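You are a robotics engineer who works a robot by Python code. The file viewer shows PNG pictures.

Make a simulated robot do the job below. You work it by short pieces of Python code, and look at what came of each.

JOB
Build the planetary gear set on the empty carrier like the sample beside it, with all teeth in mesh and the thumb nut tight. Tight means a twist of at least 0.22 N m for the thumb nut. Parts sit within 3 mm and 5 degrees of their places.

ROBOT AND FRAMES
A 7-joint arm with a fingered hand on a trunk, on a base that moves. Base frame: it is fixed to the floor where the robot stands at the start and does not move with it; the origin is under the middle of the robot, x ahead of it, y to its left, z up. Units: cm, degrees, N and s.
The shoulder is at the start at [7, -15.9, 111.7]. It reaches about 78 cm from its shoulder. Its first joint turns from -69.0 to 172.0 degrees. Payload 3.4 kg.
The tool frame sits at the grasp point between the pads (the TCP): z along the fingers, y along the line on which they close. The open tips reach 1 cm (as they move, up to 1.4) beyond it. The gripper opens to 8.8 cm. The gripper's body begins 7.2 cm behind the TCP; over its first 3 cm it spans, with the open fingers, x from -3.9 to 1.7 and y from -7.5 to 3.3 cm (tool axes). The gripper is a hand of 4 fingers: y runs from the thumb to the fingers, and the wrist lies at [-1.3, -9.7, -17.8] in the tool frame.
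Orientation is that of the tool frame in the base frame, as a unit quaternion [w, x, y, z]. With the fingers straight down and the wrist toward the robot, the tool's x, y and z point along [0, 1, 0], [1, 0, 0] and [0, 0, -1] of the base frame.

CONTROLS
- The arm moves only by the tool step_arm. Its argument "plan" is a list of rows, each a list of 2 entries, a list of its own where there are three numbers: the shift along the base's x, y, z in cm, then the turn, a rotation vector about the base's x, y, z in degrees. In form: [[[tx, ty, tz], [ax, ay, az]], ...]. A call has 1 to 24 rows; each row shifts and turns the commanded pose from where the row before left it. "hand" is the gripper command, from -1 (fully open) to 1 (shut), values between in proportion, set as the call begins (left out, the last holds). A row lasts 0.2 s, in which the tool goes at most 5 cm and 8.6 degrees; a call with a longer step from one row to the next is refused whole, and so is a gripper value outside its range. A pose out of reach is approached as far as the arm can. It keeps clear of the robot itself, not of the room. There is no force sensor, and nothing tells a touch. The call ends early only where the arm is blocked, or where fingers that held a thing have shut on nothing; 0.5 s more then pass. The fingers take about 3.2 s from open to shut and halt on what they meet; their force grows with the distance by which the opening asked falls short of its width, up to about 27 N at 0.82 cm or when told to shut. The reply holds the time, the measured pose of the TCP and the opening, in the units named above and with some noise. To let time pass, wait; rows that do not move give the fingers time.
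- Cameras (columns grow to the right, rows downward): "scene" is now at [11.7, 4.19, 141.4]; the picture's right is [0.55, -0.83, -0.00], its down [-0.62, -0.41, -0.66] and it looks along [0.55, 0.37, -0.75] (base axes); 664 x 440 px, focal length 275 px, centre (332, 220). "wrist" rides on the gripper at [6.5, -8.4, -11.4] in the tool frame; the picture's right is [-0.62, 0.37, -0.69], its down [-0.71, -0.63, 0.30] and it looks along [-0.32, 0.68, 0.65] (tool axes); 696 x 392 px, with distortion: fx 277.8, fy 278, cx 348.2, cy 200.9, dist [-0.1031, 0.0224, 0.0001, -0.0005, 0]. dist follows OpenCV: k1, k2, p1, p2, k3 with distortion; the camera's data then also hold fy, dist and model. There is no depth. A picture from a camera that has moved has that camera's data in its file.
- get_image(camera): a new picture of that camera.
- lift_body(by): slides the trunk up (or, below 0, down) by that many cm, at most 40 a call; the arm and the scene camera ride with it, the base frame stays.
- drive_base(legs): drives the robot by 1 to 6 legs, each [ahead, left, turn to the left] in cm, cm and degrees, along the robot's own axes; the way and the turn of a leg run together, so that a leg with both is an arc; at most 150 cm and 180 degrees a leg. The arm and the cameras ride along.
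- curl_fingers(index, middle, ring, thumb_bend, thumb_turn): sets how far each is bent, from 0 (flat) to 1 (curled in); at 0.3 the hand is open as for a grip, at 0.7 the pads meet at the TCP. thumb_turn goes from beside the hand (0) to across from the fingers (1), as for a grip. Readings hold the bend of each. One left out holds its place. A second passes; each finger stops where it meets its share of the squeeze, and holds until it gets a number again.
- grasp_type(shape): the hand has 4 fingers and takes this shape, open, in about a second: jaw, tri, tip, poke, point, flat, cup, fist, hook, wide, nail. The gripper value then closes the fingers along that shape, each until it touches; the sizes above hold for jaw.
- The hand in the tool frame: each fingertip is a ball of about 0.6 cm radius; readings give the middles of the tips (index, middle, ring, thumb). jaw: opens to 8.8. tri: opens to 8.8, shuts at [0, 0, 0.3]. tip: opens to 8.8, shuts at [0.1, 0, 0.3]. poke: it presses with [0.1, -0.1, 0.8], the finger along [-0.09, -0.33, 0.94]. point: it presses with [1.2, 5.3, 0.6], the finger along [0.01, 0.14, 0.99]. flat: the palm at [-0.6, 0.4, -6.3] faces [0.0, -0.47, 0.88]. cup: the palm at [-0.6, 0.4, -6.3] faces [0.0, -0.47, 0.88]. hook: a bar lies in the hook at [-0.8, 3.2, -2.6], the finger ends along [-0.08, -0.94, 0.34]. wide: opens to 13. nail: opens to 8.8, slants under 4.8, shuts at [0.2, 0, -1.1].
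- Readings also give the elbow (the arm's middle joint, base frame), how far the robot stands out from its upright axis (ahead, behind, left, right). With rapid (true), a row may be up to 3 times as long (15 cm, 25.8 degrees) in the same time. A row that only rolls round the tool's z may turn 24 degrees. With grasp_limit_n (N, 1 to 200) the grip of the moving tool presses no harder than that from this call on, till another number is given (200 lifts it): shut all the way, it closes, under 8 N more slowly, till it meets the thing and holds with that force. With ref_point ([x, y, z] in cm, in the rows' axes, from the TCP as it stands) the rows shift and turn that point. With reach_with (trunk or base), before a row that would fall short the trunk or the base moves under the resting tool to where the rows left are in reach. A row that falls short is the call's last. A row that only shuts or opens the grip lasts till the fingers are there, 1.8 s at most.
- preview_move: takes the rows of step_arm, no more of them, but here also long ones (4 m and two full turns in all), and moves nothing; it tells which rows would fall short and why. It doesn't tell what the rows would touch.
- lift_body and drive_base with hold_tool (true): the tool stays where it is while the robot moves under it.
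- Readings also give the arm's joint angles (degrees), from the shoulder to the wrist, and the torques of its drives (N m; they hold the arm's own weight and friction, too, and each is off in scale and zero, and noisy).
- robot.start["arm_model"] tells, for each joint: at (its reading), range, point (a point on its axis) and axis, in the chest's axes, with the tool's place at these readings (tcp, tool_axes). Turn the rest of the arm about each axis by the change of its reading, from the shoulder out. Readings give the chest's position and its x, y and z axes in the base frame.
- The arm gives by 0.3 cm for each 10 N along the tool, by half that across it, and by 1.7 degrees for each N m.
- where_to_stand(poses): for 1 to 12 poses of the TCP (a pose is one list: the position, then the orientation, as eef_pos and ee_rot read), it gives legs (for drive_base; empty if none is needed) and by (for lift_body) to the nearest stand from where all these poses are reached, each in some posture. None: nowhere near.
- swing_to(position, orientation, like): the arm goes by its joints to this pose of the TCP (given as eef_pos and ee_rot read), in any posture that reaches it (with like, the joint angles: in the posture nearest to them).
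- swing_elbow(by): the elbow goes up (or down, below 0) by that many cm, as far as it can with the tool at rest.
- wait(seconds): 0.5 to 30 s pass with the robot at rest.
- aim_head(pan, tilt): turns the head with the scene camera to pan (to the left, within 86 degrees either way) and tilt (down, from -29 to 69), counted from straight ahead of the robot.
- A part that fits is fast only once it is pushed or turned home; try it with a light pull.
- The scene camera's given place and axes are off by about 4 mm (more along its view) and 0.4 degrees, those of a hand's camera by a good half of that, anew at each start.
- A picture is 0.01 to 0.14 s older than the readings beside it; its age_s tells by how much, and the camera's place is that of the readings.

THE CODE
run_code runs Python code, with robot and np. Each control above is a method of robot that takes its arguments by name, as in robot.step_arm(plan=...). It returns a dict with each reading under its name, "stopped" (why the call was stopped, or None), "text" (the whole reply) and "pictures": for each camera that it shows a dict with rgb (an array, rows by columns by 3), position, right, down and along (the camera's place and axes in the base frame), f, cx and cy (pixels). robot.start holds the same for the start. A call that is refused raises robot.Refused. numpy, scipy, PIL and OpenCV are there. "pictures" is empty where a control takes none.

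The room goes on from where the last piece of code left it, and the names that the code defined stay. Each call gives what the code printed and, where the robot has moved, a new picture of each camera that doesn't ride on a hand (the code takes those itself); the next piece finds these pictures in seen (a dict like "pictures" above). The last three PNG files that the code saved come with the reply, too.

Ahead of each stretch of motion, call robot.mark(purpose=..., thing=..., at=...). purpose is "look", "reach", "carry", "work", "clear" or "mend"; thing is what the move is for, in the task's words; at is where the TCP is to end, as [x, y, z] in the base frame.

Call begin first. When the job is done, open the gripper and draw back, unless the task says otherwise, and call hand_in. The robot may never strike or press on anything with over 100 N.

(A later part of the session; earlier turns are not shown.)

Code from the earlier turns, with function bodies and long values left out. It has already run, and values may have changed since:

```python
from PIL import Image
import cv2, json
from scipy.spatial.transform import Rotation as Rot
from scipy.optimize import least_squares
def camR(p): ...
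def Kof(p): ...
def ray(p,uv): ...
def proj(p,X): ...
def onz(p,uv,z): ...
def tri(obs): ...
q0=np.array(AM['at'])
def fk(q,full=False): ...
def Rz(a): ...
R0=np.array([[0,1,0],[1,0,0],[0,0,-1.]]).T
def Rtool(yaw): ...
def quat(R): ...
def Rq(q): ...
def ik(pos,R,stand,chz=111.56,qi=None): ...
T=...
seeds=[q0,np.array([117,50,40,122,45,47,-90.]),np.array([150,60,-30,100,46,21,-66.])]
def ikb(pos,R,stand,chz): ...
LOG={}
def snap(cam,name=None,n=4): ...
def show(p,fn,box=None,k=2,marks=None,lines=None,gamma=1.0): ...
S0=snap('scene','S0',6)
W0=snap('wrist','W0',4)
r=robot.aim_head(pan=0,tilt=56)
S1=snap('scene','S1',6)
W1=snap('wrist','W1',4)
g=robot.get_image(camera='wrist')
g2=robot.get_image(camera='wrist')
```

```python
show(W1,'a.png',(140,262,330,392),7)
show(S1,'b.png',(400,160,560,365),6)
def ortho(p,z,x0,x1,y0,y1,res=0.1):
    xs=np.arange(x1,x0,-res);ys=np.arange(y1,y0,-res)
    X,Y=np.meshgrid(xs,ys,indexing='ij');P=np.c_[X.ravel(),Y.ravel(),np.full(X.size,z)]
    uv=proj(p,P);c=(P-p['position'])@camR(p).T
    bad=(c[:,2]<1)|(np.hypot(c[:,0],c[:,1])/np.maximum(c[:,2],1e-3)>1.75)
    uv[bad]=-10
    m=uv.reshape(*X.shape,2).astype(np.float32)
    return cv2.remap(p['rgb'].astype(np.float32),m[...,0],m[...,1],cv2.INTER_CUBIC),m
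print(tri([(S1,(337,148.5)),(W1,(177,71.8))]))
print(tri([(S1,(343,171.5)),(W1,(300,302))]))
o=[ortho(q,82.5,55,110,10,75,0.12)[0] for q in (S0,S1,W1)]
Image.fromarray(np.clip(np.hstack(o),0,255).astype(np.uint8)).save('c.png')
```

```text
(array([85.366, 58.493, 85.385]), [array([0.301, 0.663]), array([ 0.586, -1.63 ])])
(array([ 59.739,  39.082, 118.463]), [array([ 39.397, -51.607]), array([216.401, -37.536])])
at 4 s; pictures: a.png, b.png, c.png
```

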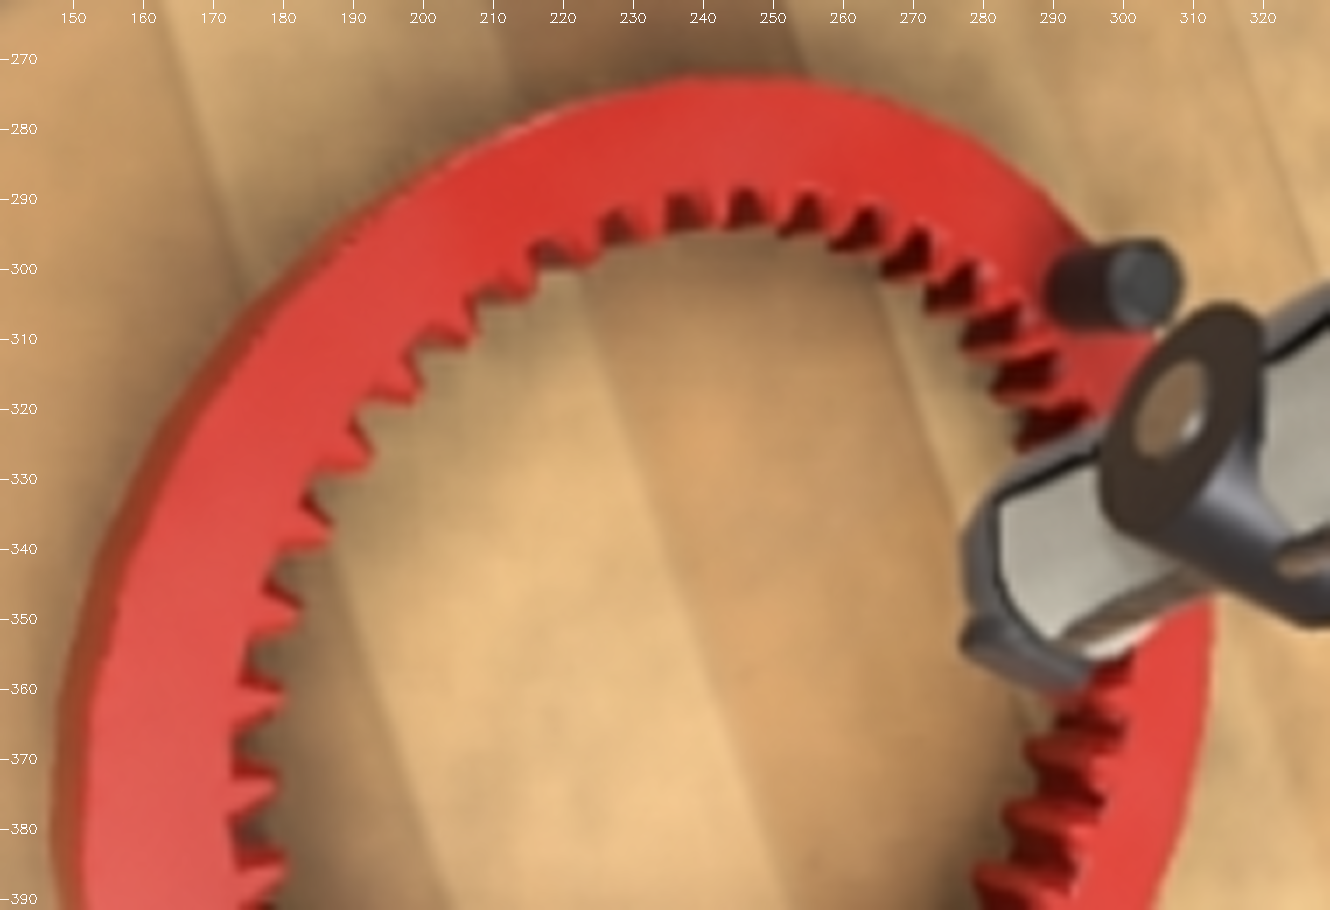

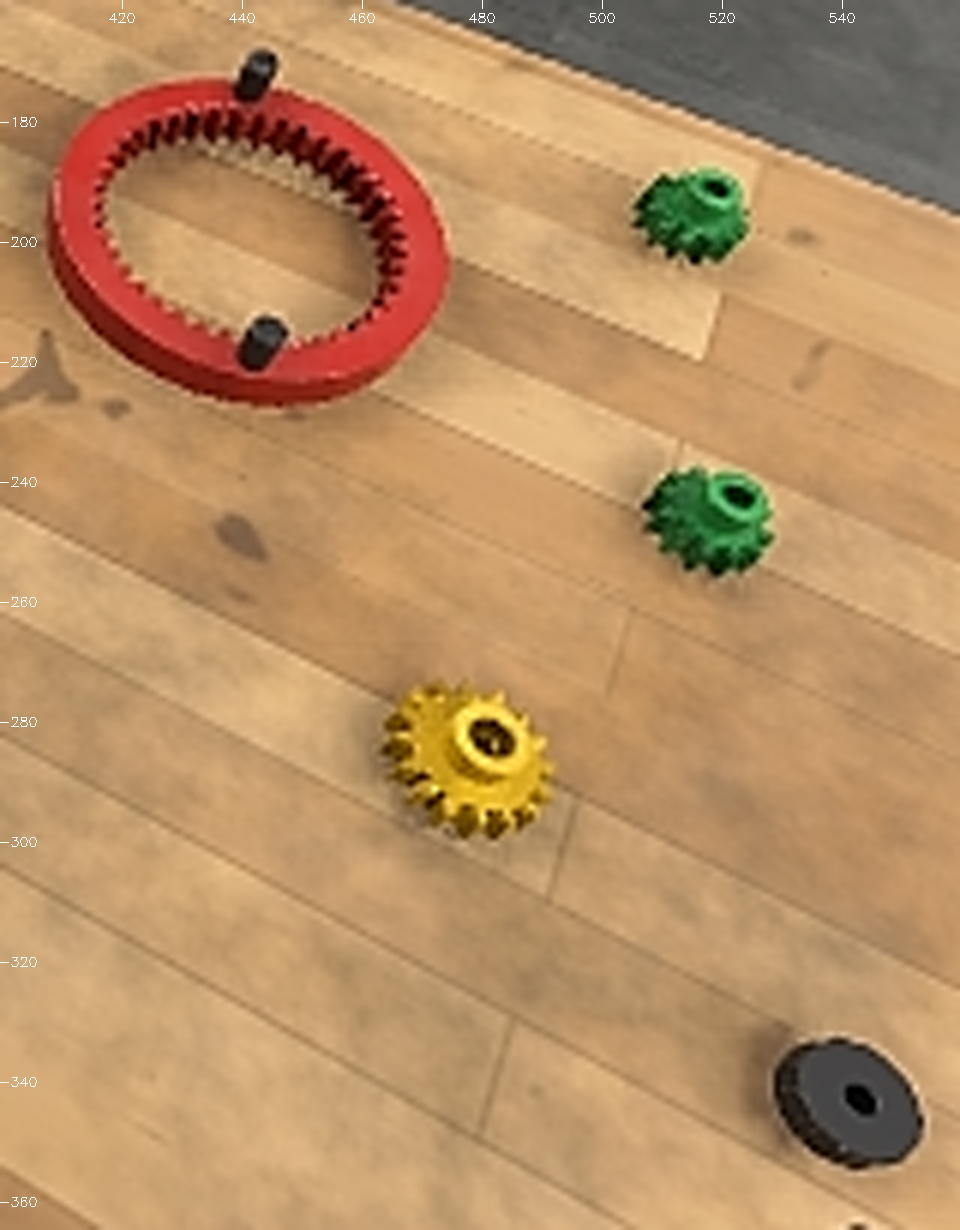

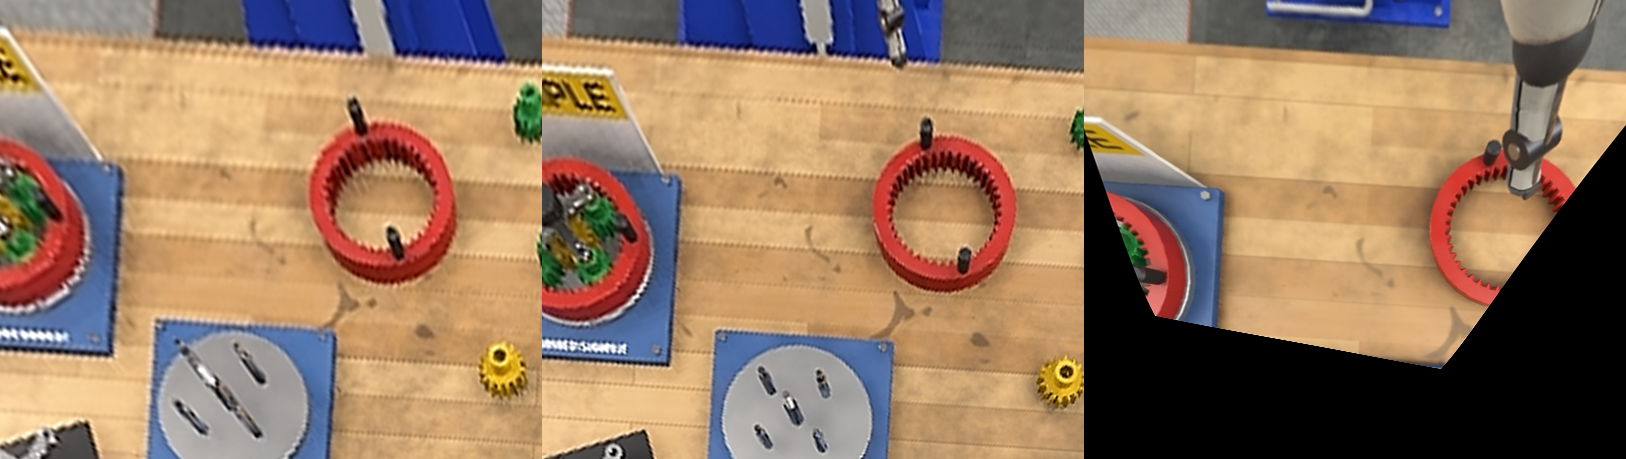

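```python
from scipy import ndimage as ndi
CAL=dict(w=np.zeros(8),s=np.zeros(8),Z=84.8)
CAL['w'][6:]=-0.5;CAL['s'][6:]=-0.5
def orthon(M):
    u,_,vt=np.linalg.svd(M);return u@vt
def cor(p,cal=None):
    cal=cal or CAL
    c=cal['w'] if 'dist' in p else cal['s']
    R=orthon(camR(p));o=dict(p)
    o['position']=p['position']+c[:3]@R
    R2=Rot.from_rotvec(np.radians(c[3:6])).as_matrix()@R
    o['right'],o['down'],o['along']=R2
    o['cx']=p['cx']+c[6];o['cy']=p['cy']+c[7]
    return o
def woodmask(a):
    a=cv2.GaussianBlur(a,(0,0),1.0);r,g,b=a[...,0]+1e-3,a[...,1],a[...,2]
    return (r>90)&(g/r>0.6)&(g/r<0.93)&(b/r>0.36)&(b/r<0.76)&(g>b)
def bandp(a,m,s1,s2):
    g=np.log(np.clip(a.mean(2),10,None)).astype(np.float32);m=m.astype(np.float32)
    B=lambda s:cv2.GaussianBlur(g*m,(0,0),s)/(cv2.GaussianBlur(m,(0,0),s)+1e-4)
    return (B(s1)-B(s2))*m
BOX=(40,103,-16,90);RES=0.08
OC={}
def oc(n):
    if n not in OC:
        p=cor(LOG[n]);a,m=ortho(p,CAL['Z'],*BOX,RES)
        H,Wd=p['rgb'].shape[:2]
        gs=np.minimum(np.linalg.norm(np.gradient(m,axis=0),axis=2),np.linalg.norm(np.gradient(m,axis=1),axis=2))
        k=woodmask(a)&(m[...,0]>2)&(m[...,1]>2)&(m[...,0]<Wd-3)&(m[...,1]<H-3)&(gs>0.15)
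        k=ndi.binary_erosion(k,iterations=6)
        OC[n]=(a,m,k,p,CAL['Z'])
    return OC[n]
MATCH={}
def match(na,nb,srch=10):
    a,ma,ka,pa,Za=oc(na);b,mb,kb,pb,Zb=oc(nb)
    s1=1.3 if ('dist' in pa and 'dist' in pb) else 2.5
    A=bandp(a,ka,s1,s1*4);B=bandp(b,kb,s1,s1*4);k=ka&kb;h=20 if s1<2 else 26;out=[]
    for i in range(h+srch,A.shape[0]-h-srch,h):
        for j in range(h+srch,A.shape[1]-h-srch,h):
            if k[i-h:i+h+1,j-h:j+h+1].mean()<0.97: continue
            t=A[i-h:i+h+1,j-h:j+h+1];c=cv2.matchTemplate(B[i-h-srch:i+h+srch+1,j-h-srch:j+h+srch+1],t,cv2.TM_CCOEFF_NORMED)
            u,v=np.unravel_index(c.argmax(),c.shape)
            if c[u,v]<0.8 or min(u,v)<1 or max(u,v)>2*srch-1: continue
            g=np.array([c[u+1,v]-c[u-1,v],c[u,v+1]-c[u,v-1]])/2
            xy=(c[u+1,v+1]+c[u-1,v-1]-c[u+1,v-1]-c[u-1,v+1])/4
            Hs=-np.array([[c[u+1,v]+c[u-1,v]-2*c[u,v],xy],[xy,c[u,v+1]+c[u,v-1]-2*c[u,v]]])
            ev,V=np.linalg.eigh(Hs)
            if ev[0]<0.06*ev[1]: continue
            d=np.linalg.solve(Hs,g)
            if abs(d).max()>1.2: continue
            d+= [u-srch,v-srch]
            Pa=[BOX[1]-i*RES,BOX[3]-j*RES,Za];Pb=[BOX[1]-(i+d[0])*RES,BOX[3]-(j+d[1])*RES,Zb]
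            Wt=(V*np.sqrt(ev/ev[1]))@V.T/(0.02 if s1<2 else 0.05)
            out.append((proj(pa,Pa),proj(pb,Pb),Wt))
    if len(out)>2: MATCH[(na,nb)]=[np.array(x) for x in zip(*out)]
    return len(out)
def calib(verbose=True):
    def un(x): return dict(w=x[:8],s=x[8:16],Z=x[16])
    def f(x,det=False):
        c=un(x);R=[];cc={}
        for (na,nb),(ua,ub,Wt) in MATCH.items():
            P=[]
            for n,u in((na,ua),(nb,ub)):
                if n not in cc: cc[n]=cor(LOG[n],c)
                q=onz(cc[n],u,c['Z'])[:,:2]
                if n in('S0','W0'): q=q+x[17:19]+np.radians(x[19])*np.c_[-q[:,1],q[:,0]]
                P.append(q)
            e=np.einsum('nij,nj->ni',Wt,P[0]-P[1]);R.append(e.ravel())
            if det: print(na,nb,len(ua),'mean',np.median(P[0]-P[1],axis=0),'mad',np.median(abs(e)).round(2))
        R+= [x[:3]/0.2,x[3:6]/0.2,(x[6:8]+0.5)/0.4,x[8:11]/0.4,x[11:14]/0.3,(x[14:16]+0.5)/0.2,x[17:20]/0.3]
        return np.concatenate(R)
    x0=np.r_[CAL['w'],CAL['s'],CAL['Z'],0,0,0]
    r=least_squares(f,x0,loss='soft_l1');CAL.update(un(r.x))
    sd=np.sqrt(np.diag(np.linalg.inv(r.jac.T@r.jac)))
    if verbose: f(r.x,True)
    print(CAL,r.x[17:]);print('sd',sd)
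for it in range(2):
    OC.clear()
    for a,b in[('S0','S1'),('S1','W1'),('S0','W0'),('S1','W0'),('S0','W1')]: match(a,b,14)
    calib()
```

```text
S0 S1 354 mean [0.001 0.003] mad 0.16
S1 W1 104 mean [-0.005  0.004] mad 0.32
S0 W0 85 mean [ 0.003 -0.002] mad 0.25
S1 W0 54 mean [-0.006  0.003] mad 0.23
{'w': array([-0.308, -0.264, -0.156,  0.141,  0.187,  0.179, -0.253, -0.363]), 's': array([ 0.377,  0.242, -0.455, -0.071, -0.308,  0.261, -0.46 , -0.432]), 'Z': np.float64(86.06531268875773)} [ 0.085  0.076 -0.007]
sd [0.351 0.137 0.253 0.099 0.112 0.066 0.452 0.382 0.106 0.25  0.29  0.033 0.052 0.055 0.201 0.209 0.345 0.091 0.136 0.011]
S0 S1 386 mean [-0.  0.] mad 0.17
S1 W1 133 mean [0.005 0.002] mad 0.19
S0 W0 103 mean [ 0.003 -0.001] mad 0.24
S1 W0 87 mean [-0.002 -0.002] mad 0.22
S0 W1 59 mean [-0.002  0.018] mad 0.27
{'w': array([-0.353, -0.343, -0.185,  0.175,  0.171,  0.275, -0.191, -0.218]), 's': array([ 0.335,  0.263, -0.44 , -0.083, -0.289,  0.306, -0.473, -0.466]), 'Z': np.float64(86.05631433298994)} [ 0.103  0.064 -0.001]
sd [0.38  0.135 0.275 0.074 0.092 0.045 0.442 0.398 0.106 0.271 0.313 0.03  0.046 0.048 0.194 0.193 0.375 0.096 0.147 0.009]
at 4 s; pictures: none, as the robot has not moved
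```

```python
def side(items,fn):
    ims=[]
    for it in items:
        show(it[0],'t.png',*it[1:3],**(it[3] if len(it)>3 else {}));ims.append(np.array(Image.open('t.png')))
    H=max(i.shape[0] for i in ims)
    Image.fromarray(np.hstack([np.pad(i,((0,H-i.shape[0]),(0,4),(0,0))) for i in ims])).save(fn)
    import os;os.remove('t.png')
side([(S0,(280,163,330,213),14),(S1,(312,212,366,264),14)],'a.png')
side([(S0,(390,208,425,243),14),(S1,(460,268,497,304),14),(S0,(458,297,493,332),14)],'b.png')
side([(S0,(430,246,462,278),14),(S1,(524,327,558,360),14),(S0,(212,160,256,198),12)],'c.png')
```

```text
at 4 s; pictures: a.png, b.png, c.png
```

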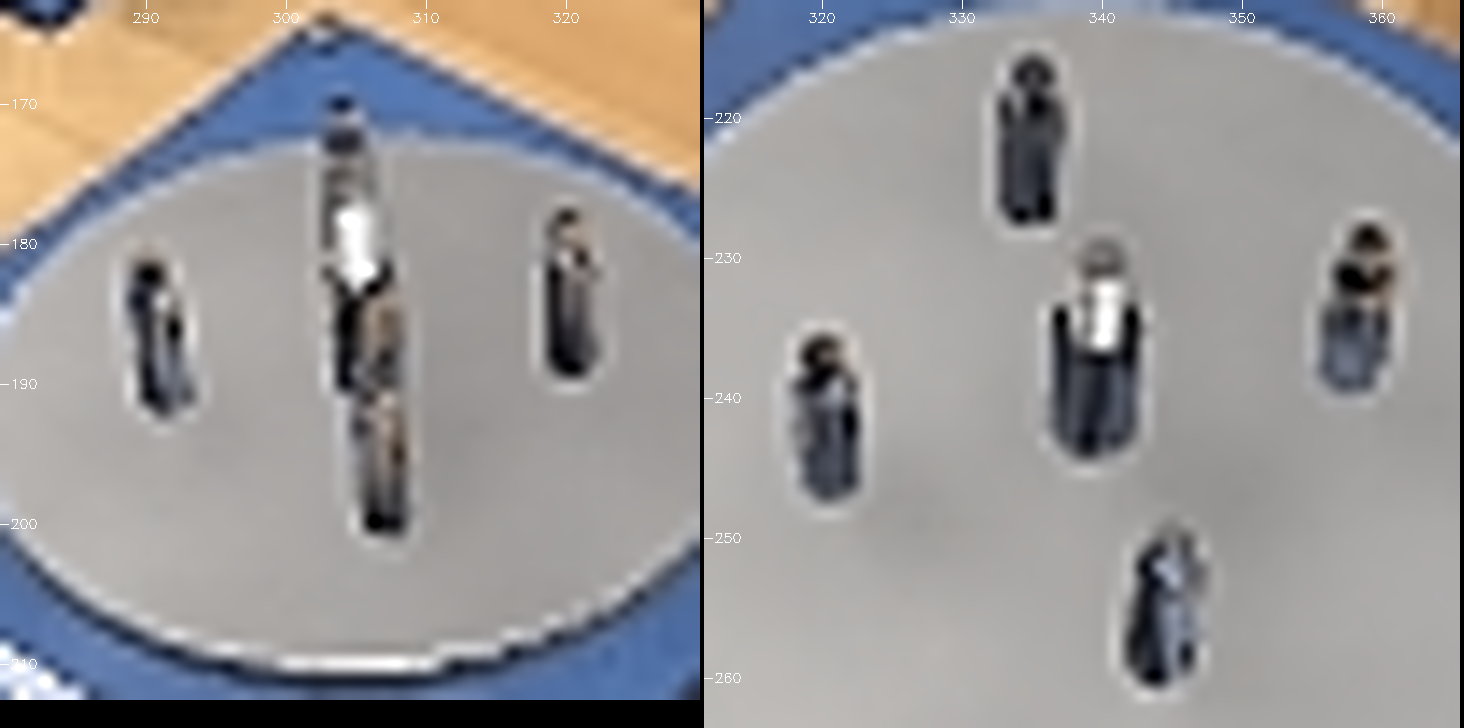

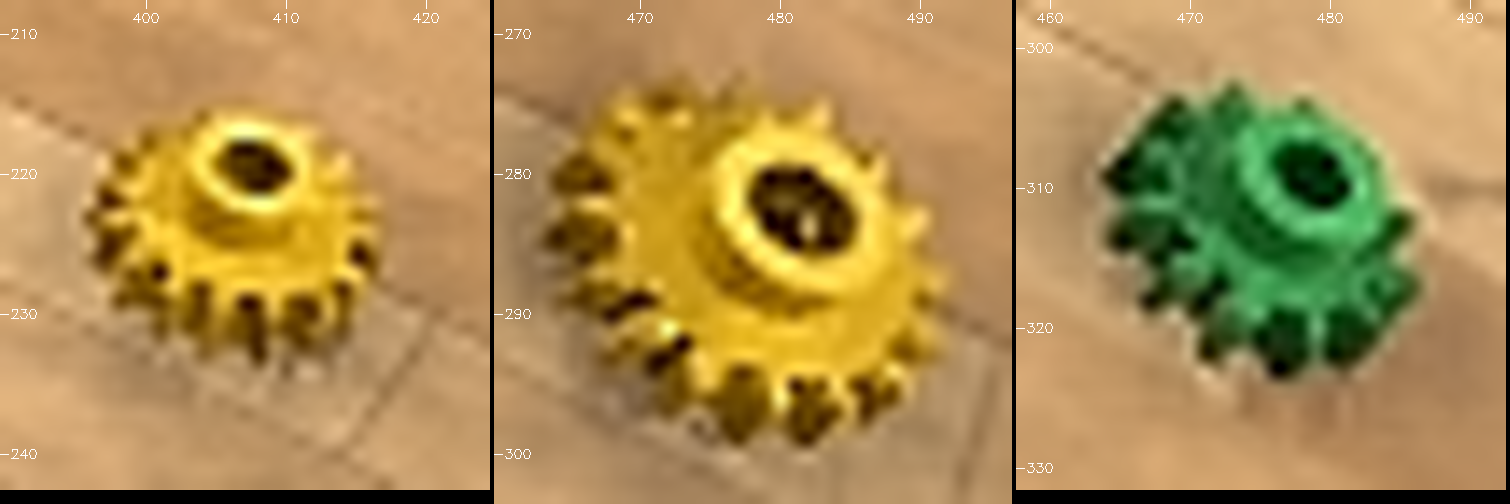

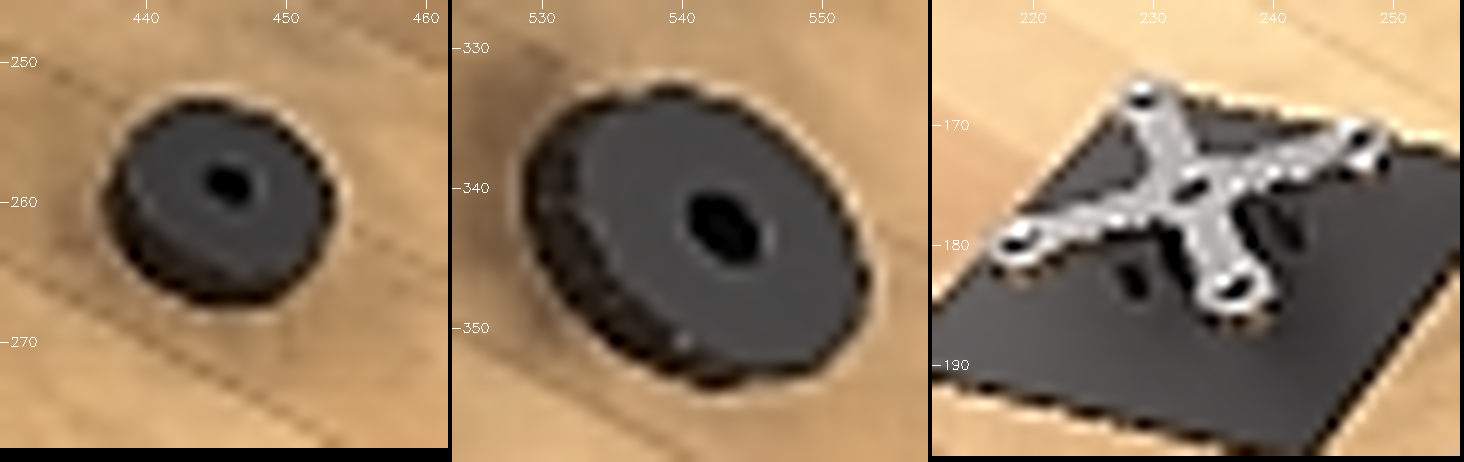

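```python
def cS0():
    o=cor(S0);o['position']=o['position']+[0.1,0.064,0];return o
A0=cS0();A1=cor(S1);B1=cor(W1)
for k,(a,b) in dict(sunhole=((407.5,219.4),(481.6,282.5)),nut=((445.8,258.8),(543,343)),pinLtop=((290.1,182),(319.9,236.6)),pinRtop=((320.1,178.4),(359.1,228.7)),pinLbot=((291.3,190.9),(320.5,245.3)),pinRbot=((320.3,188.2),(357.6,237.7)),stud=((304.7,176),(340.1,230)),
  spc=((233,175.2),(238.2,226)),sp1=((229,167.6),(231,213)),sp2=((247,171.2),(255.7,217.5)),sp3=((236.7,183.5),(245.6,240)),sp4=((218.5,179.9),(220.3,235.2)),knob1=((396,149.5),(443.2,170)),knob2=((389,176.2),(444.2,214.8)),g2=((447,197.8),(522.7,242.5)),g3=((454,166.5),(519,190.8)),snut=((281.5,120),(290.6,137))).items():
    X,e=tri([(A0,a),(A1,b)]);print(k,X,round(X[2]-CAL['Z'],2),np.abs(e).max().round(2))
print(tri([(B1,(303,302.3)),(A1,(443.2,170))]))
o=[ortho(q,z,70,92,16,38,0.03)[0] for q,z in ((A1,88.1),(B1,88.1))]
Image.fromarray(np.clip(np.hstack(o),0,255).astype(np.uint8)).save('a.png')
o=[ortho(A1,87.3,57,65,10,18,0.016)[0],ortho(A0,87.3,43,51,-11.5,-3.5,0.016)[0],ortho(A1,87.3,71,79,4,12,0.016)[0]]
Image.fromarray(np.clip(np.hstack(o),0,255).astype(np.uint8)).save('b.png')
```

```text
sunhole [61.811 13.124 88.856] 2.8 0.09
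nut [55.956  0.987 88.186] 2.13 0.1
pinLtop [54.5   45.649 91.082] 5.03 0.16
pinRtop [59.845 39.169 91.682] 5.63 0.04
pinLbot [54.175 45.384 88.095] 2.04 0.04
pinRbot [59.742 39.135 88.113] 2.06 0.04
stud [56.747 42.104 93.296] 7.24 0.02
spc [49.327 63.762 88.741] 2.69 0.02
sp1 [51.339 67.625 88.629] 2.57 0.24
sp2 [53.126 61.819 88.608] 2.55 0.08
sp3 [47.26  60.032 88.763] 2.71 0.07
sp4 [45.569 65.79  88.602] 2.55 0.25
knob1 [87.095 28.228 89.999] 3.94 0.13
knob2 [73.454 24.199 90.028] 3.97 0.13
g2 [75.25   7.208 88.98 ] 2.92 0.01
g3 [90.369  9.888 88.915] 2.86 0.15
snut [74.793 65.626 94.42 ] 8.36 0.22
(array([87.044, 28.237, 90.001]), [array([-0.087, -0.052]), array([ 0.044, -0.013])])
at 4 s; pictures: a.png, b.png
```

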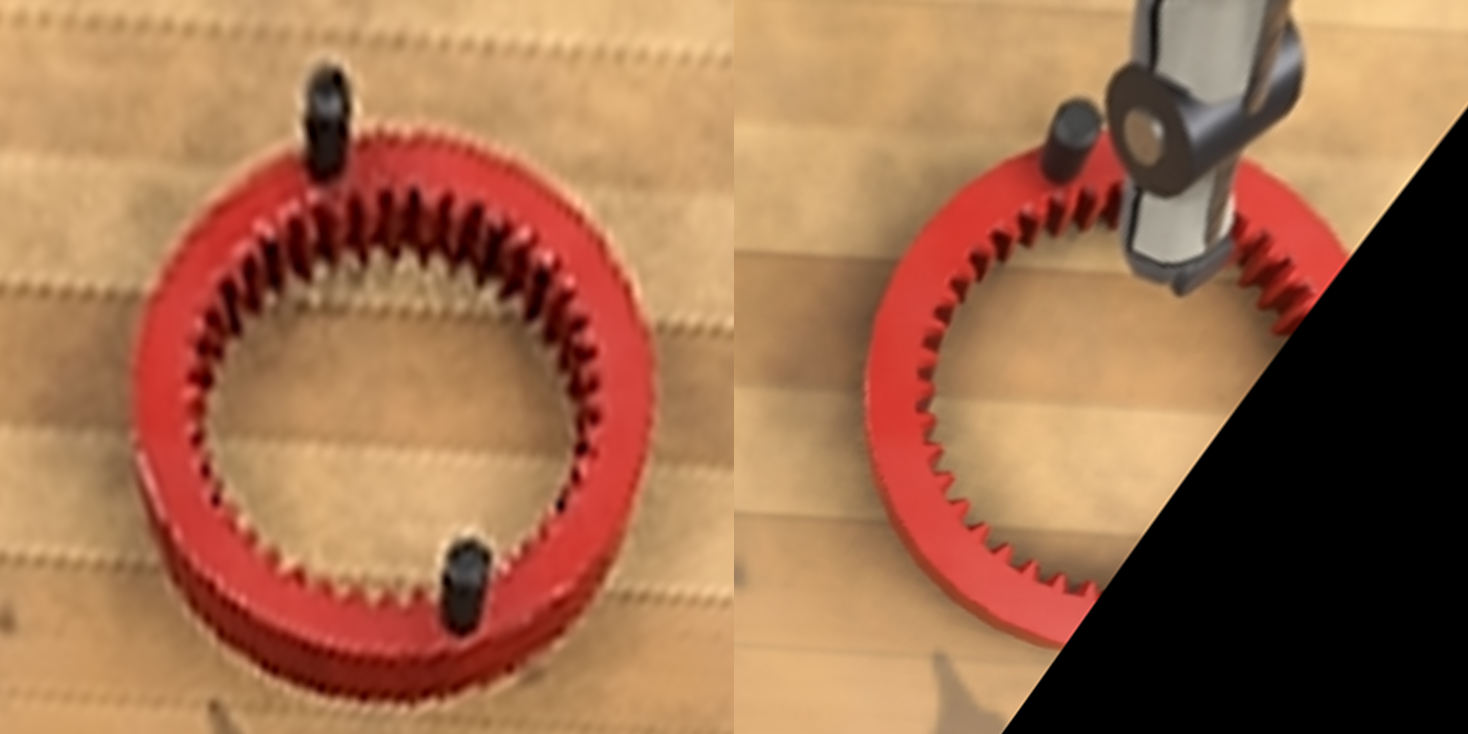

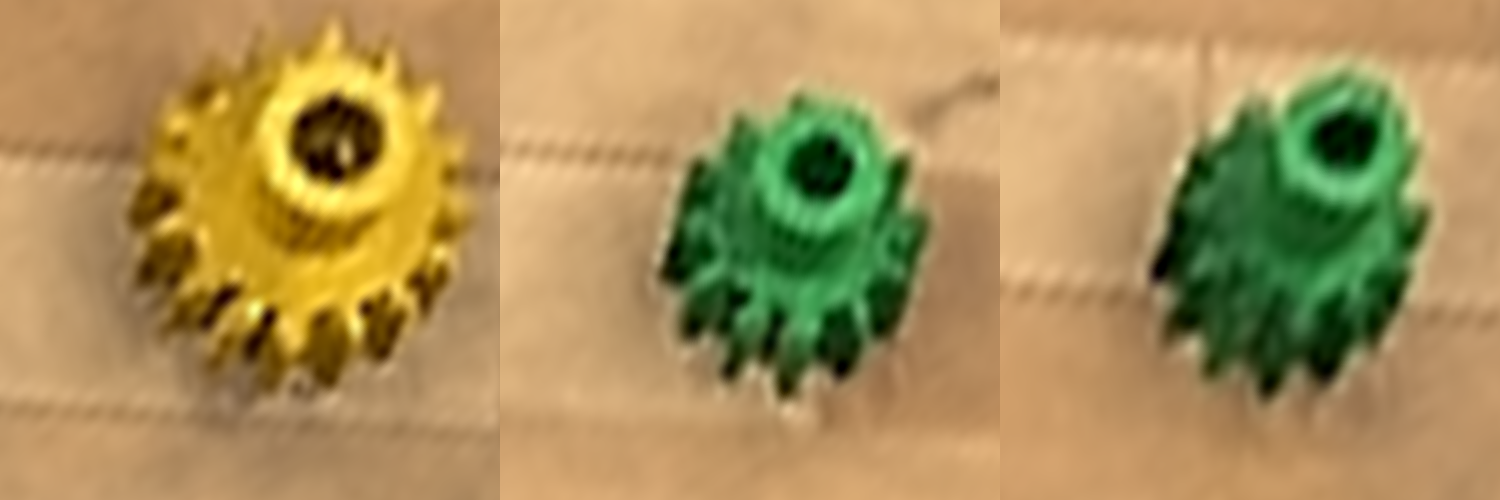

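```python
ang=lambda d:np.degrees(np.arctan2(d[1],d[0]))
k=onz(A1,[(270.5,133.5),(314.3,153.3)],92);print('sample knobs',k,k.mean(0),ang(k[0]-k[1]),np.linalg.norm(k[0]-k[1]))
k=onz(A1,[(276,146),(307,141.8),(294.5,155)],91.4);print('sample spider',k,ang(k[1]-k[0]),np.linalg.norm(k[0]-k[1]))
k=onz(A1,[(320.5,245.3),(357.6,237.7),(334.6,225.8),(344.1,258.6),(339.4,241.6)],87.95);print('pins',k,k.mean(0),ang(k[1]-k[0]),ang(k[2]-k[3]),np.linalg.norm(k[0]-k[1]),np.linalg.norm(k[2]-k[3]))
k=onz(A1,[(278.7,258.3),(351.7,302.3),(392.4,231.7),(326.4,198.8)],87.2);print('bolts',k,k.mean(0),ang(k[2]-k[1]),ang(k[3]-k[0]))
k=onz(A1,[(244.3,165),(298.3,192),(337,148.5),(287,127.4)],87.2);print('s bolts',k,k.mean(0),ang(k[2]-k[1]),ang(k[3]-k[0]))
print(onz(A0,(478.6,309),88.88))
```

```text
sample knobs [[75.648 73.047 92.   ]
 [74.706 58.792 92.   ]] [75.177 65.919 92.   ] 86.21995850880083 14.28644870301858
sample spider [[72.789 69.375 91.4  ]
 [78.128 63.092 91.4  ]
 [72.272 63.275 91.4  ]] -49.64420993070192 8.245264045092489
pins [[54.251 45.422 87.95 ]
 [59.843 39.159 87.95 ]
 [60.162 45.102 87.95 ]
 [53.871 39.473 87.95 ]
 [57.036 42.241 87.95 ]] [57.032 42.279 87.95 ] -48.23530488645913 41.82293493716275 8.396412097267744 8.441068256573653
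bolts [[47.577 51.923 87.2  ]
 [46.562 34.054 87.2  ]
 [65.502 33.001 87.2  ]
 [66.607 50.824 87.2  ]] [56.562 42.45  87.2  ] -3.1804975948688994 -3.3039911880894874
s bolts [[66.098 75.889 87.2  ]
 [65.114 58.068 87.2  ]
 [83.918 56.993 87.2  ]
 [84.871 74.594 87.2  ]] [75.    66.386 87.2  ] -3.271267462540227 -3.9460884010788893
[47.248 -8.26  88.88 ]
at 4 s; pictures: none, as the robot has not moved
```

```python
CT=np.array([6.45,-8.4,-11.38])
RCT=orthon(camR(W0)@R0+camR(W1)@Rq([-0.001,0.513,0.859,0.0]))
def tpose(p):
    R=orthon(camR(p)).T@RCT
    return p['position']-R@CT,R
def yawof(R): return ang(R[:2,1])
def now(): return tpose(robot.get_image(camera='wrist')['pictures']['wrist'])
CMD=list(now());print(CMD,yawof(CMD[1]))
def rows_to(way,v=4.0,wv=7.5,blend=2,nmin=1):
    # way: list of (pos,R); a rounded path at an even pace, easing in and out
    pts=[(np.array(CMD[0],float),CMD[1])]+[(np.array(a,float),b) for a,b in way]
    D=[];Wv=[]
    for (a,Ra),(b,Rb) in zip(pts[:-1],pts[1:]):
        rv=np.degrees(Rot.from_matrix(Rb@Ra.T).as_rotvec());n=max(1,int(np.ceil(10*max(np.linalg.norm(b-a)/v,np.linalg.norm(rv)/wv))))
        D+=[(b-a)/n]*n;Wv+=[rv/n]*n
    M=np.c_[D,Wv];k=max(1,int(blend*10))
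    M=np.array([np.convolve(M[:,i],np.ones(k)/k) for i in range(6)]).T
    C=np.vstack([np.zeros(6),np.cumsum(M,0)]);n=max(nmin,int(np.ceil(len(M)/10)))
    C=np.array([np.interp(np.linspace(0,len(M),n+1),np.arange(len(C)),C[:,i]) for i in range(6)]).T
    M=np.diff(C,axis=0);R=pts[0][1]
    for m in M[:-1]: R=Rot.from_rotvec(np.radians(m[3:])).as_matrix()@R
    M[-1,3:]=np.degrees(Rot.from_matrix(pts[-1][1]@R.T).as_rotvec())
    return [[m[:3].round(4).tolist(),m[3:].round(4).tolist()] for m in M]
HIST=[]
def rep(r):
    P,R=now();HIST.append((r,P,R,CMD[0].copy(),CMD[1].copy()))
    print('t',r['time'],'stop',r['stopped'],'tcp',P,'yaw %.2f'%yawof(R),'err',P-CMD[0],'rot err',np.degrees(Rot.from_matrix(R@CMD[1].T).as_rotvec()),'eef',r['eef_pos'],'w',r['width'])
    print('  tips',r['fingertips'],'q',r['joint angles'],'tau',r['joint torques'])
def go(way,hand=None,v=4.0,wv=7.5,blend=2,nmin=1,**kw):
    plan=rows_to(way,v,wv,blend,nmin)
    if hand is not None: kw['hand']=float(hand)
    for i in range(0,len(plan),24):
        r=robot.step_arm(plan=plan[i:i+24],**kw)
        if r['stopped']: break
    CMD[0]=np.array(way[-1][0],float);CMD[1]=way[-1][1]
    rep(r)
    if r['stopped'] or 'short' in r['text']: print(r['text']); CMD[:]=now()
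    return r
def prev(way,**k):
    pts=[(CMD[0],CMD[1])]+[(np.array(a,float),b) for a,b in way]
    plan=[[(b-a).tolist(),np.degrees(Rot.from_matrix(Rb@Ra.T).as_rotvec()).tolist()] for (a,Ra),(b,Rb) in zip(pts[:-1],pts[1:])]
    print(robot.preview_move(plan=plan)['text'])
def grip(h,n=1,**kw):
    r=robot.step_arm(plan=[[[0,0,0],[0,0,0]]]*n,hand=float(h),**kw);rep(r);return r
hv=lambda wd:1-2*wd/8.8
uv2=lambda a:np.array([np.cos(np.radians(a)),np.sin(np.radians(a)),0])
RC=np.array([80.25,26.21,0]);G=RC+6.8*uv2(-4)
prev([(G+[0,0,93],Rtool(-4)),(G+[0,0,88],Rtool(-4)),(G+[0,0,98],Rtool(-4)),([59.8,48.5,98],Rtool(66)),([59.8,48.5,90],Rtool(66))])
robot.mark(purpose='reach',thing='ring gear',at=(G+[0,0,88]).tolist())
r=robot.grasp_type(shape='tri');print(r['text'])
r=go([(G+[0,0,93],Rtool(-4))],hand=hv(4.6))
W2=snap('wrist','W2');show(W2,'a.png')
```

```text
[array([ 81.343,  33.177, 104.107]), array([[-0.475,  0.88 , -0.001],
       [ 0.88 ,  0.475,  0.001],
       [ 0.002, -0.   , -1.   ]])] 28.344466791477043
every row is in reach
fingertips at the last pose, as now bent (base frame): [[61.2, 53.3, 89.9], [62.5, 52.8, 89.8], [63.8, 52.3, 90.1], [57.6, 44.1, 90.0]]
time: 4.8
eef_pos: [81.35, 33.31, 104.18]
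ee_rot: [-0.001, 0.513, 0.859, 0.0]
width: 8.62
shape: tri
bend: [0.31, 0.3, 0.92, 0.3, 0.97]
fingertips: [[0.67, 4.92, 0.17], [-0.67, 5.05, 0.38], [-2.08, -0.56, -4.32], [-0.02, -4.95, 0.1]]
joint angles: [144.4, 40.8, 29.6, 92.6, 106.9, 42.1, -143.1]
joint torques: [10.2, -4.73, 2.82, -2.99, -0.13, -0.38, 0.08]
elbow: [54.33, 5.91, 128.27]
trunk travel left (down, up): [-73.9, 10.1]
robot x, y, heading: [19.49, 25.03, 28.6]
stands out: [64.9, 24.4, 25.6, 40.8]
chest position: [19.48, 24.65, 111.63]
chest axes: [[0.8799, 0.4751, -0.0006], [-0.4751, 0.8799, 0.0013], [0.0012, -0.0009, 1.0]]
head pan, tilt: [0.0, 56.1]
t 7.7 stop None tcp [86.977 25.865 93.037] yaw -4.00 err [-0.057  0.13   0.037] rot err [0.027 0.216 0.002] eef [86.93, 25.92, 93.03] w 4.51
  tips [[0.69, 2.91, 0.31], [-0.68, 2.83, 0.22], [-2.08, -0.57, -4.7], [0.0, -3.02, 0.17]] q [133.1, 33.7, 15.5, 86.5, 91.7, 36.9, -101.8] tau [11.78, -4.49, 1.14, -2.86, -0.28, -0.09, 0.14]
at 8 s; pictures: scene, a.png
```

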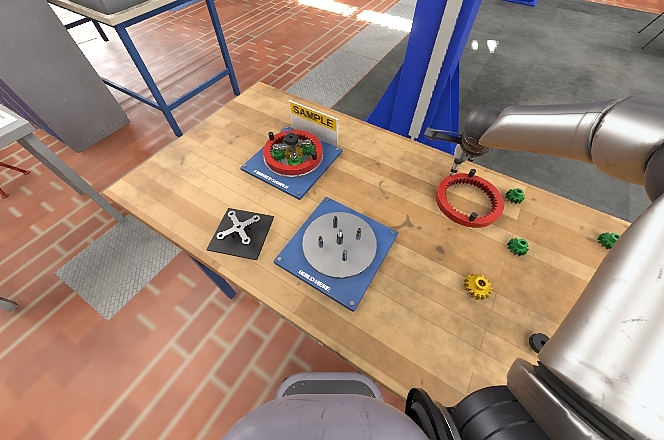

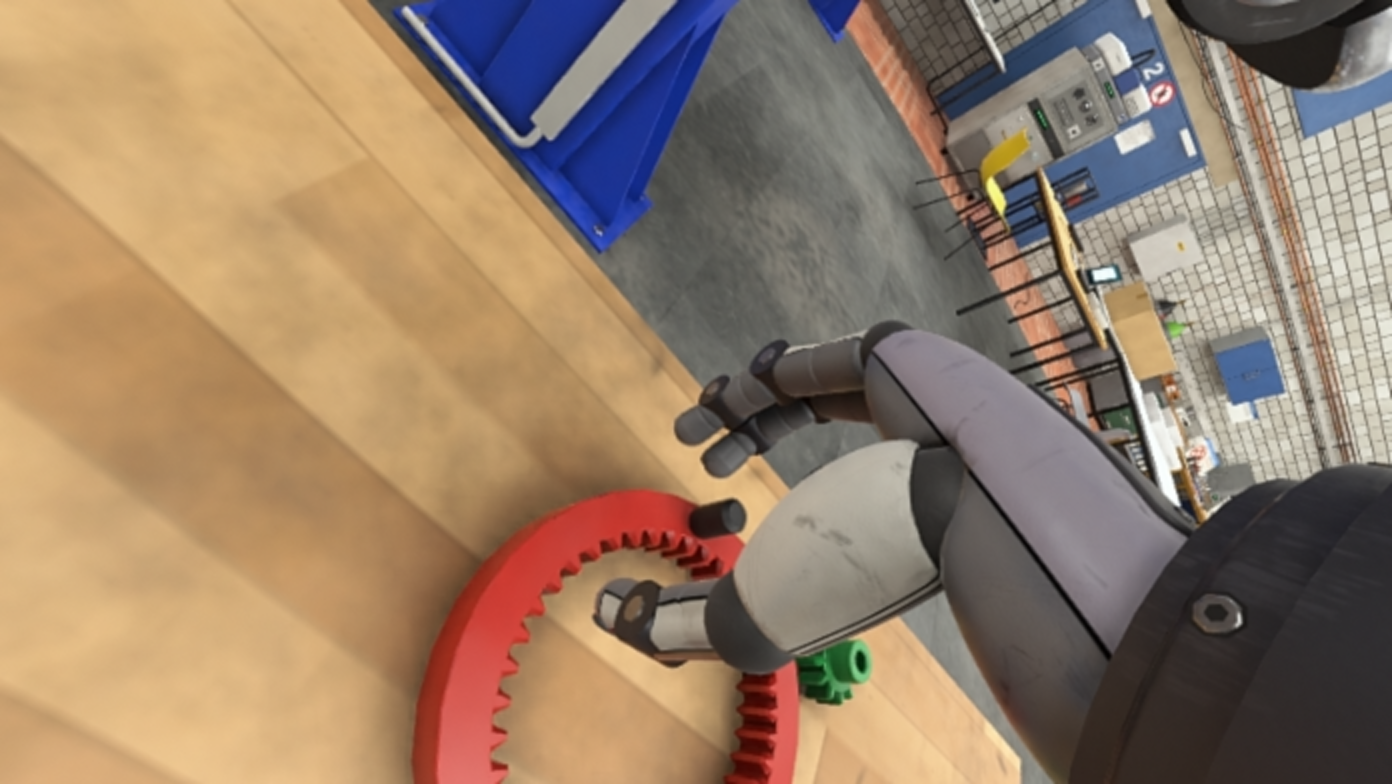

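```python
S2=snap('scene','S2',6)
for a,b in[('W1','W2'),('S1','W2'),('W0','W2')]: print(match(a,b,12))
calib()
A2=cor(S2);B2=cor(W2)
side([(S1,(400,130,540,240),5),(S2,(400,130,540,240),5)],'a.png')
P,R=tpose(W2);tips=P+np.array(r['fingertips'])@R.T
show(W2,'b.png',(195,190,450,392),5,marks=proj(B2,tips))
print(tri([(A2,(473,171)),(B2,(368,258))]))
d=np.abs(S2['rgb']-S1['rgb']).max(2);Image.fromarray(np.clip(d*3,0,255).astype(np.uint8)).resize((1328,880)).save('c.png')
```

```text
63
40
4
S0 S1 386 mean [0. 0.] mad 0.16
S1 W1 133 mean [0.005 0.002] mad 0.18
S0 W0 103 mean [ 0.004 -0.002] mad 0.24
S1 W0 87 mean [-0.005 -0.001] mad 0.22
S0 W1 59 mean [-0.008  0.015] mad 0.27
W1 W2 63 mean [0. 0.] mad 0.25
S1 W2 40 mean [0.015 0.015] mad 0.31
W0 W2 4 mean [-0.016  0.009] mad 0.37
{'w': array([-0.508, -0.258,  0.048,  0.16 ,  0.104,  0.221,  0.634, -0.558]), 's': array([ 0.32 ,  0.456, -0.168, -0.068, -0.297,  0.278, -0.443, -0.394]), 'Z': np.float64(85.63367133705424)} [ 0.031 -0.002  0.001]
sd [0.154 0.06  0.14  0.047 0.05  0.019 0.349 0.286 0.059 0.12  0.142 0.031 0.033 0.022 0.192 0.215 0.217 0.038 0.031 0.007]
(array([90.648, 21.426, 89.512]), [array([ 0.367, -0.354]), array([-1.381,  0.572])])
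at 8 s; pictures: a.png, b.png, c.png
```

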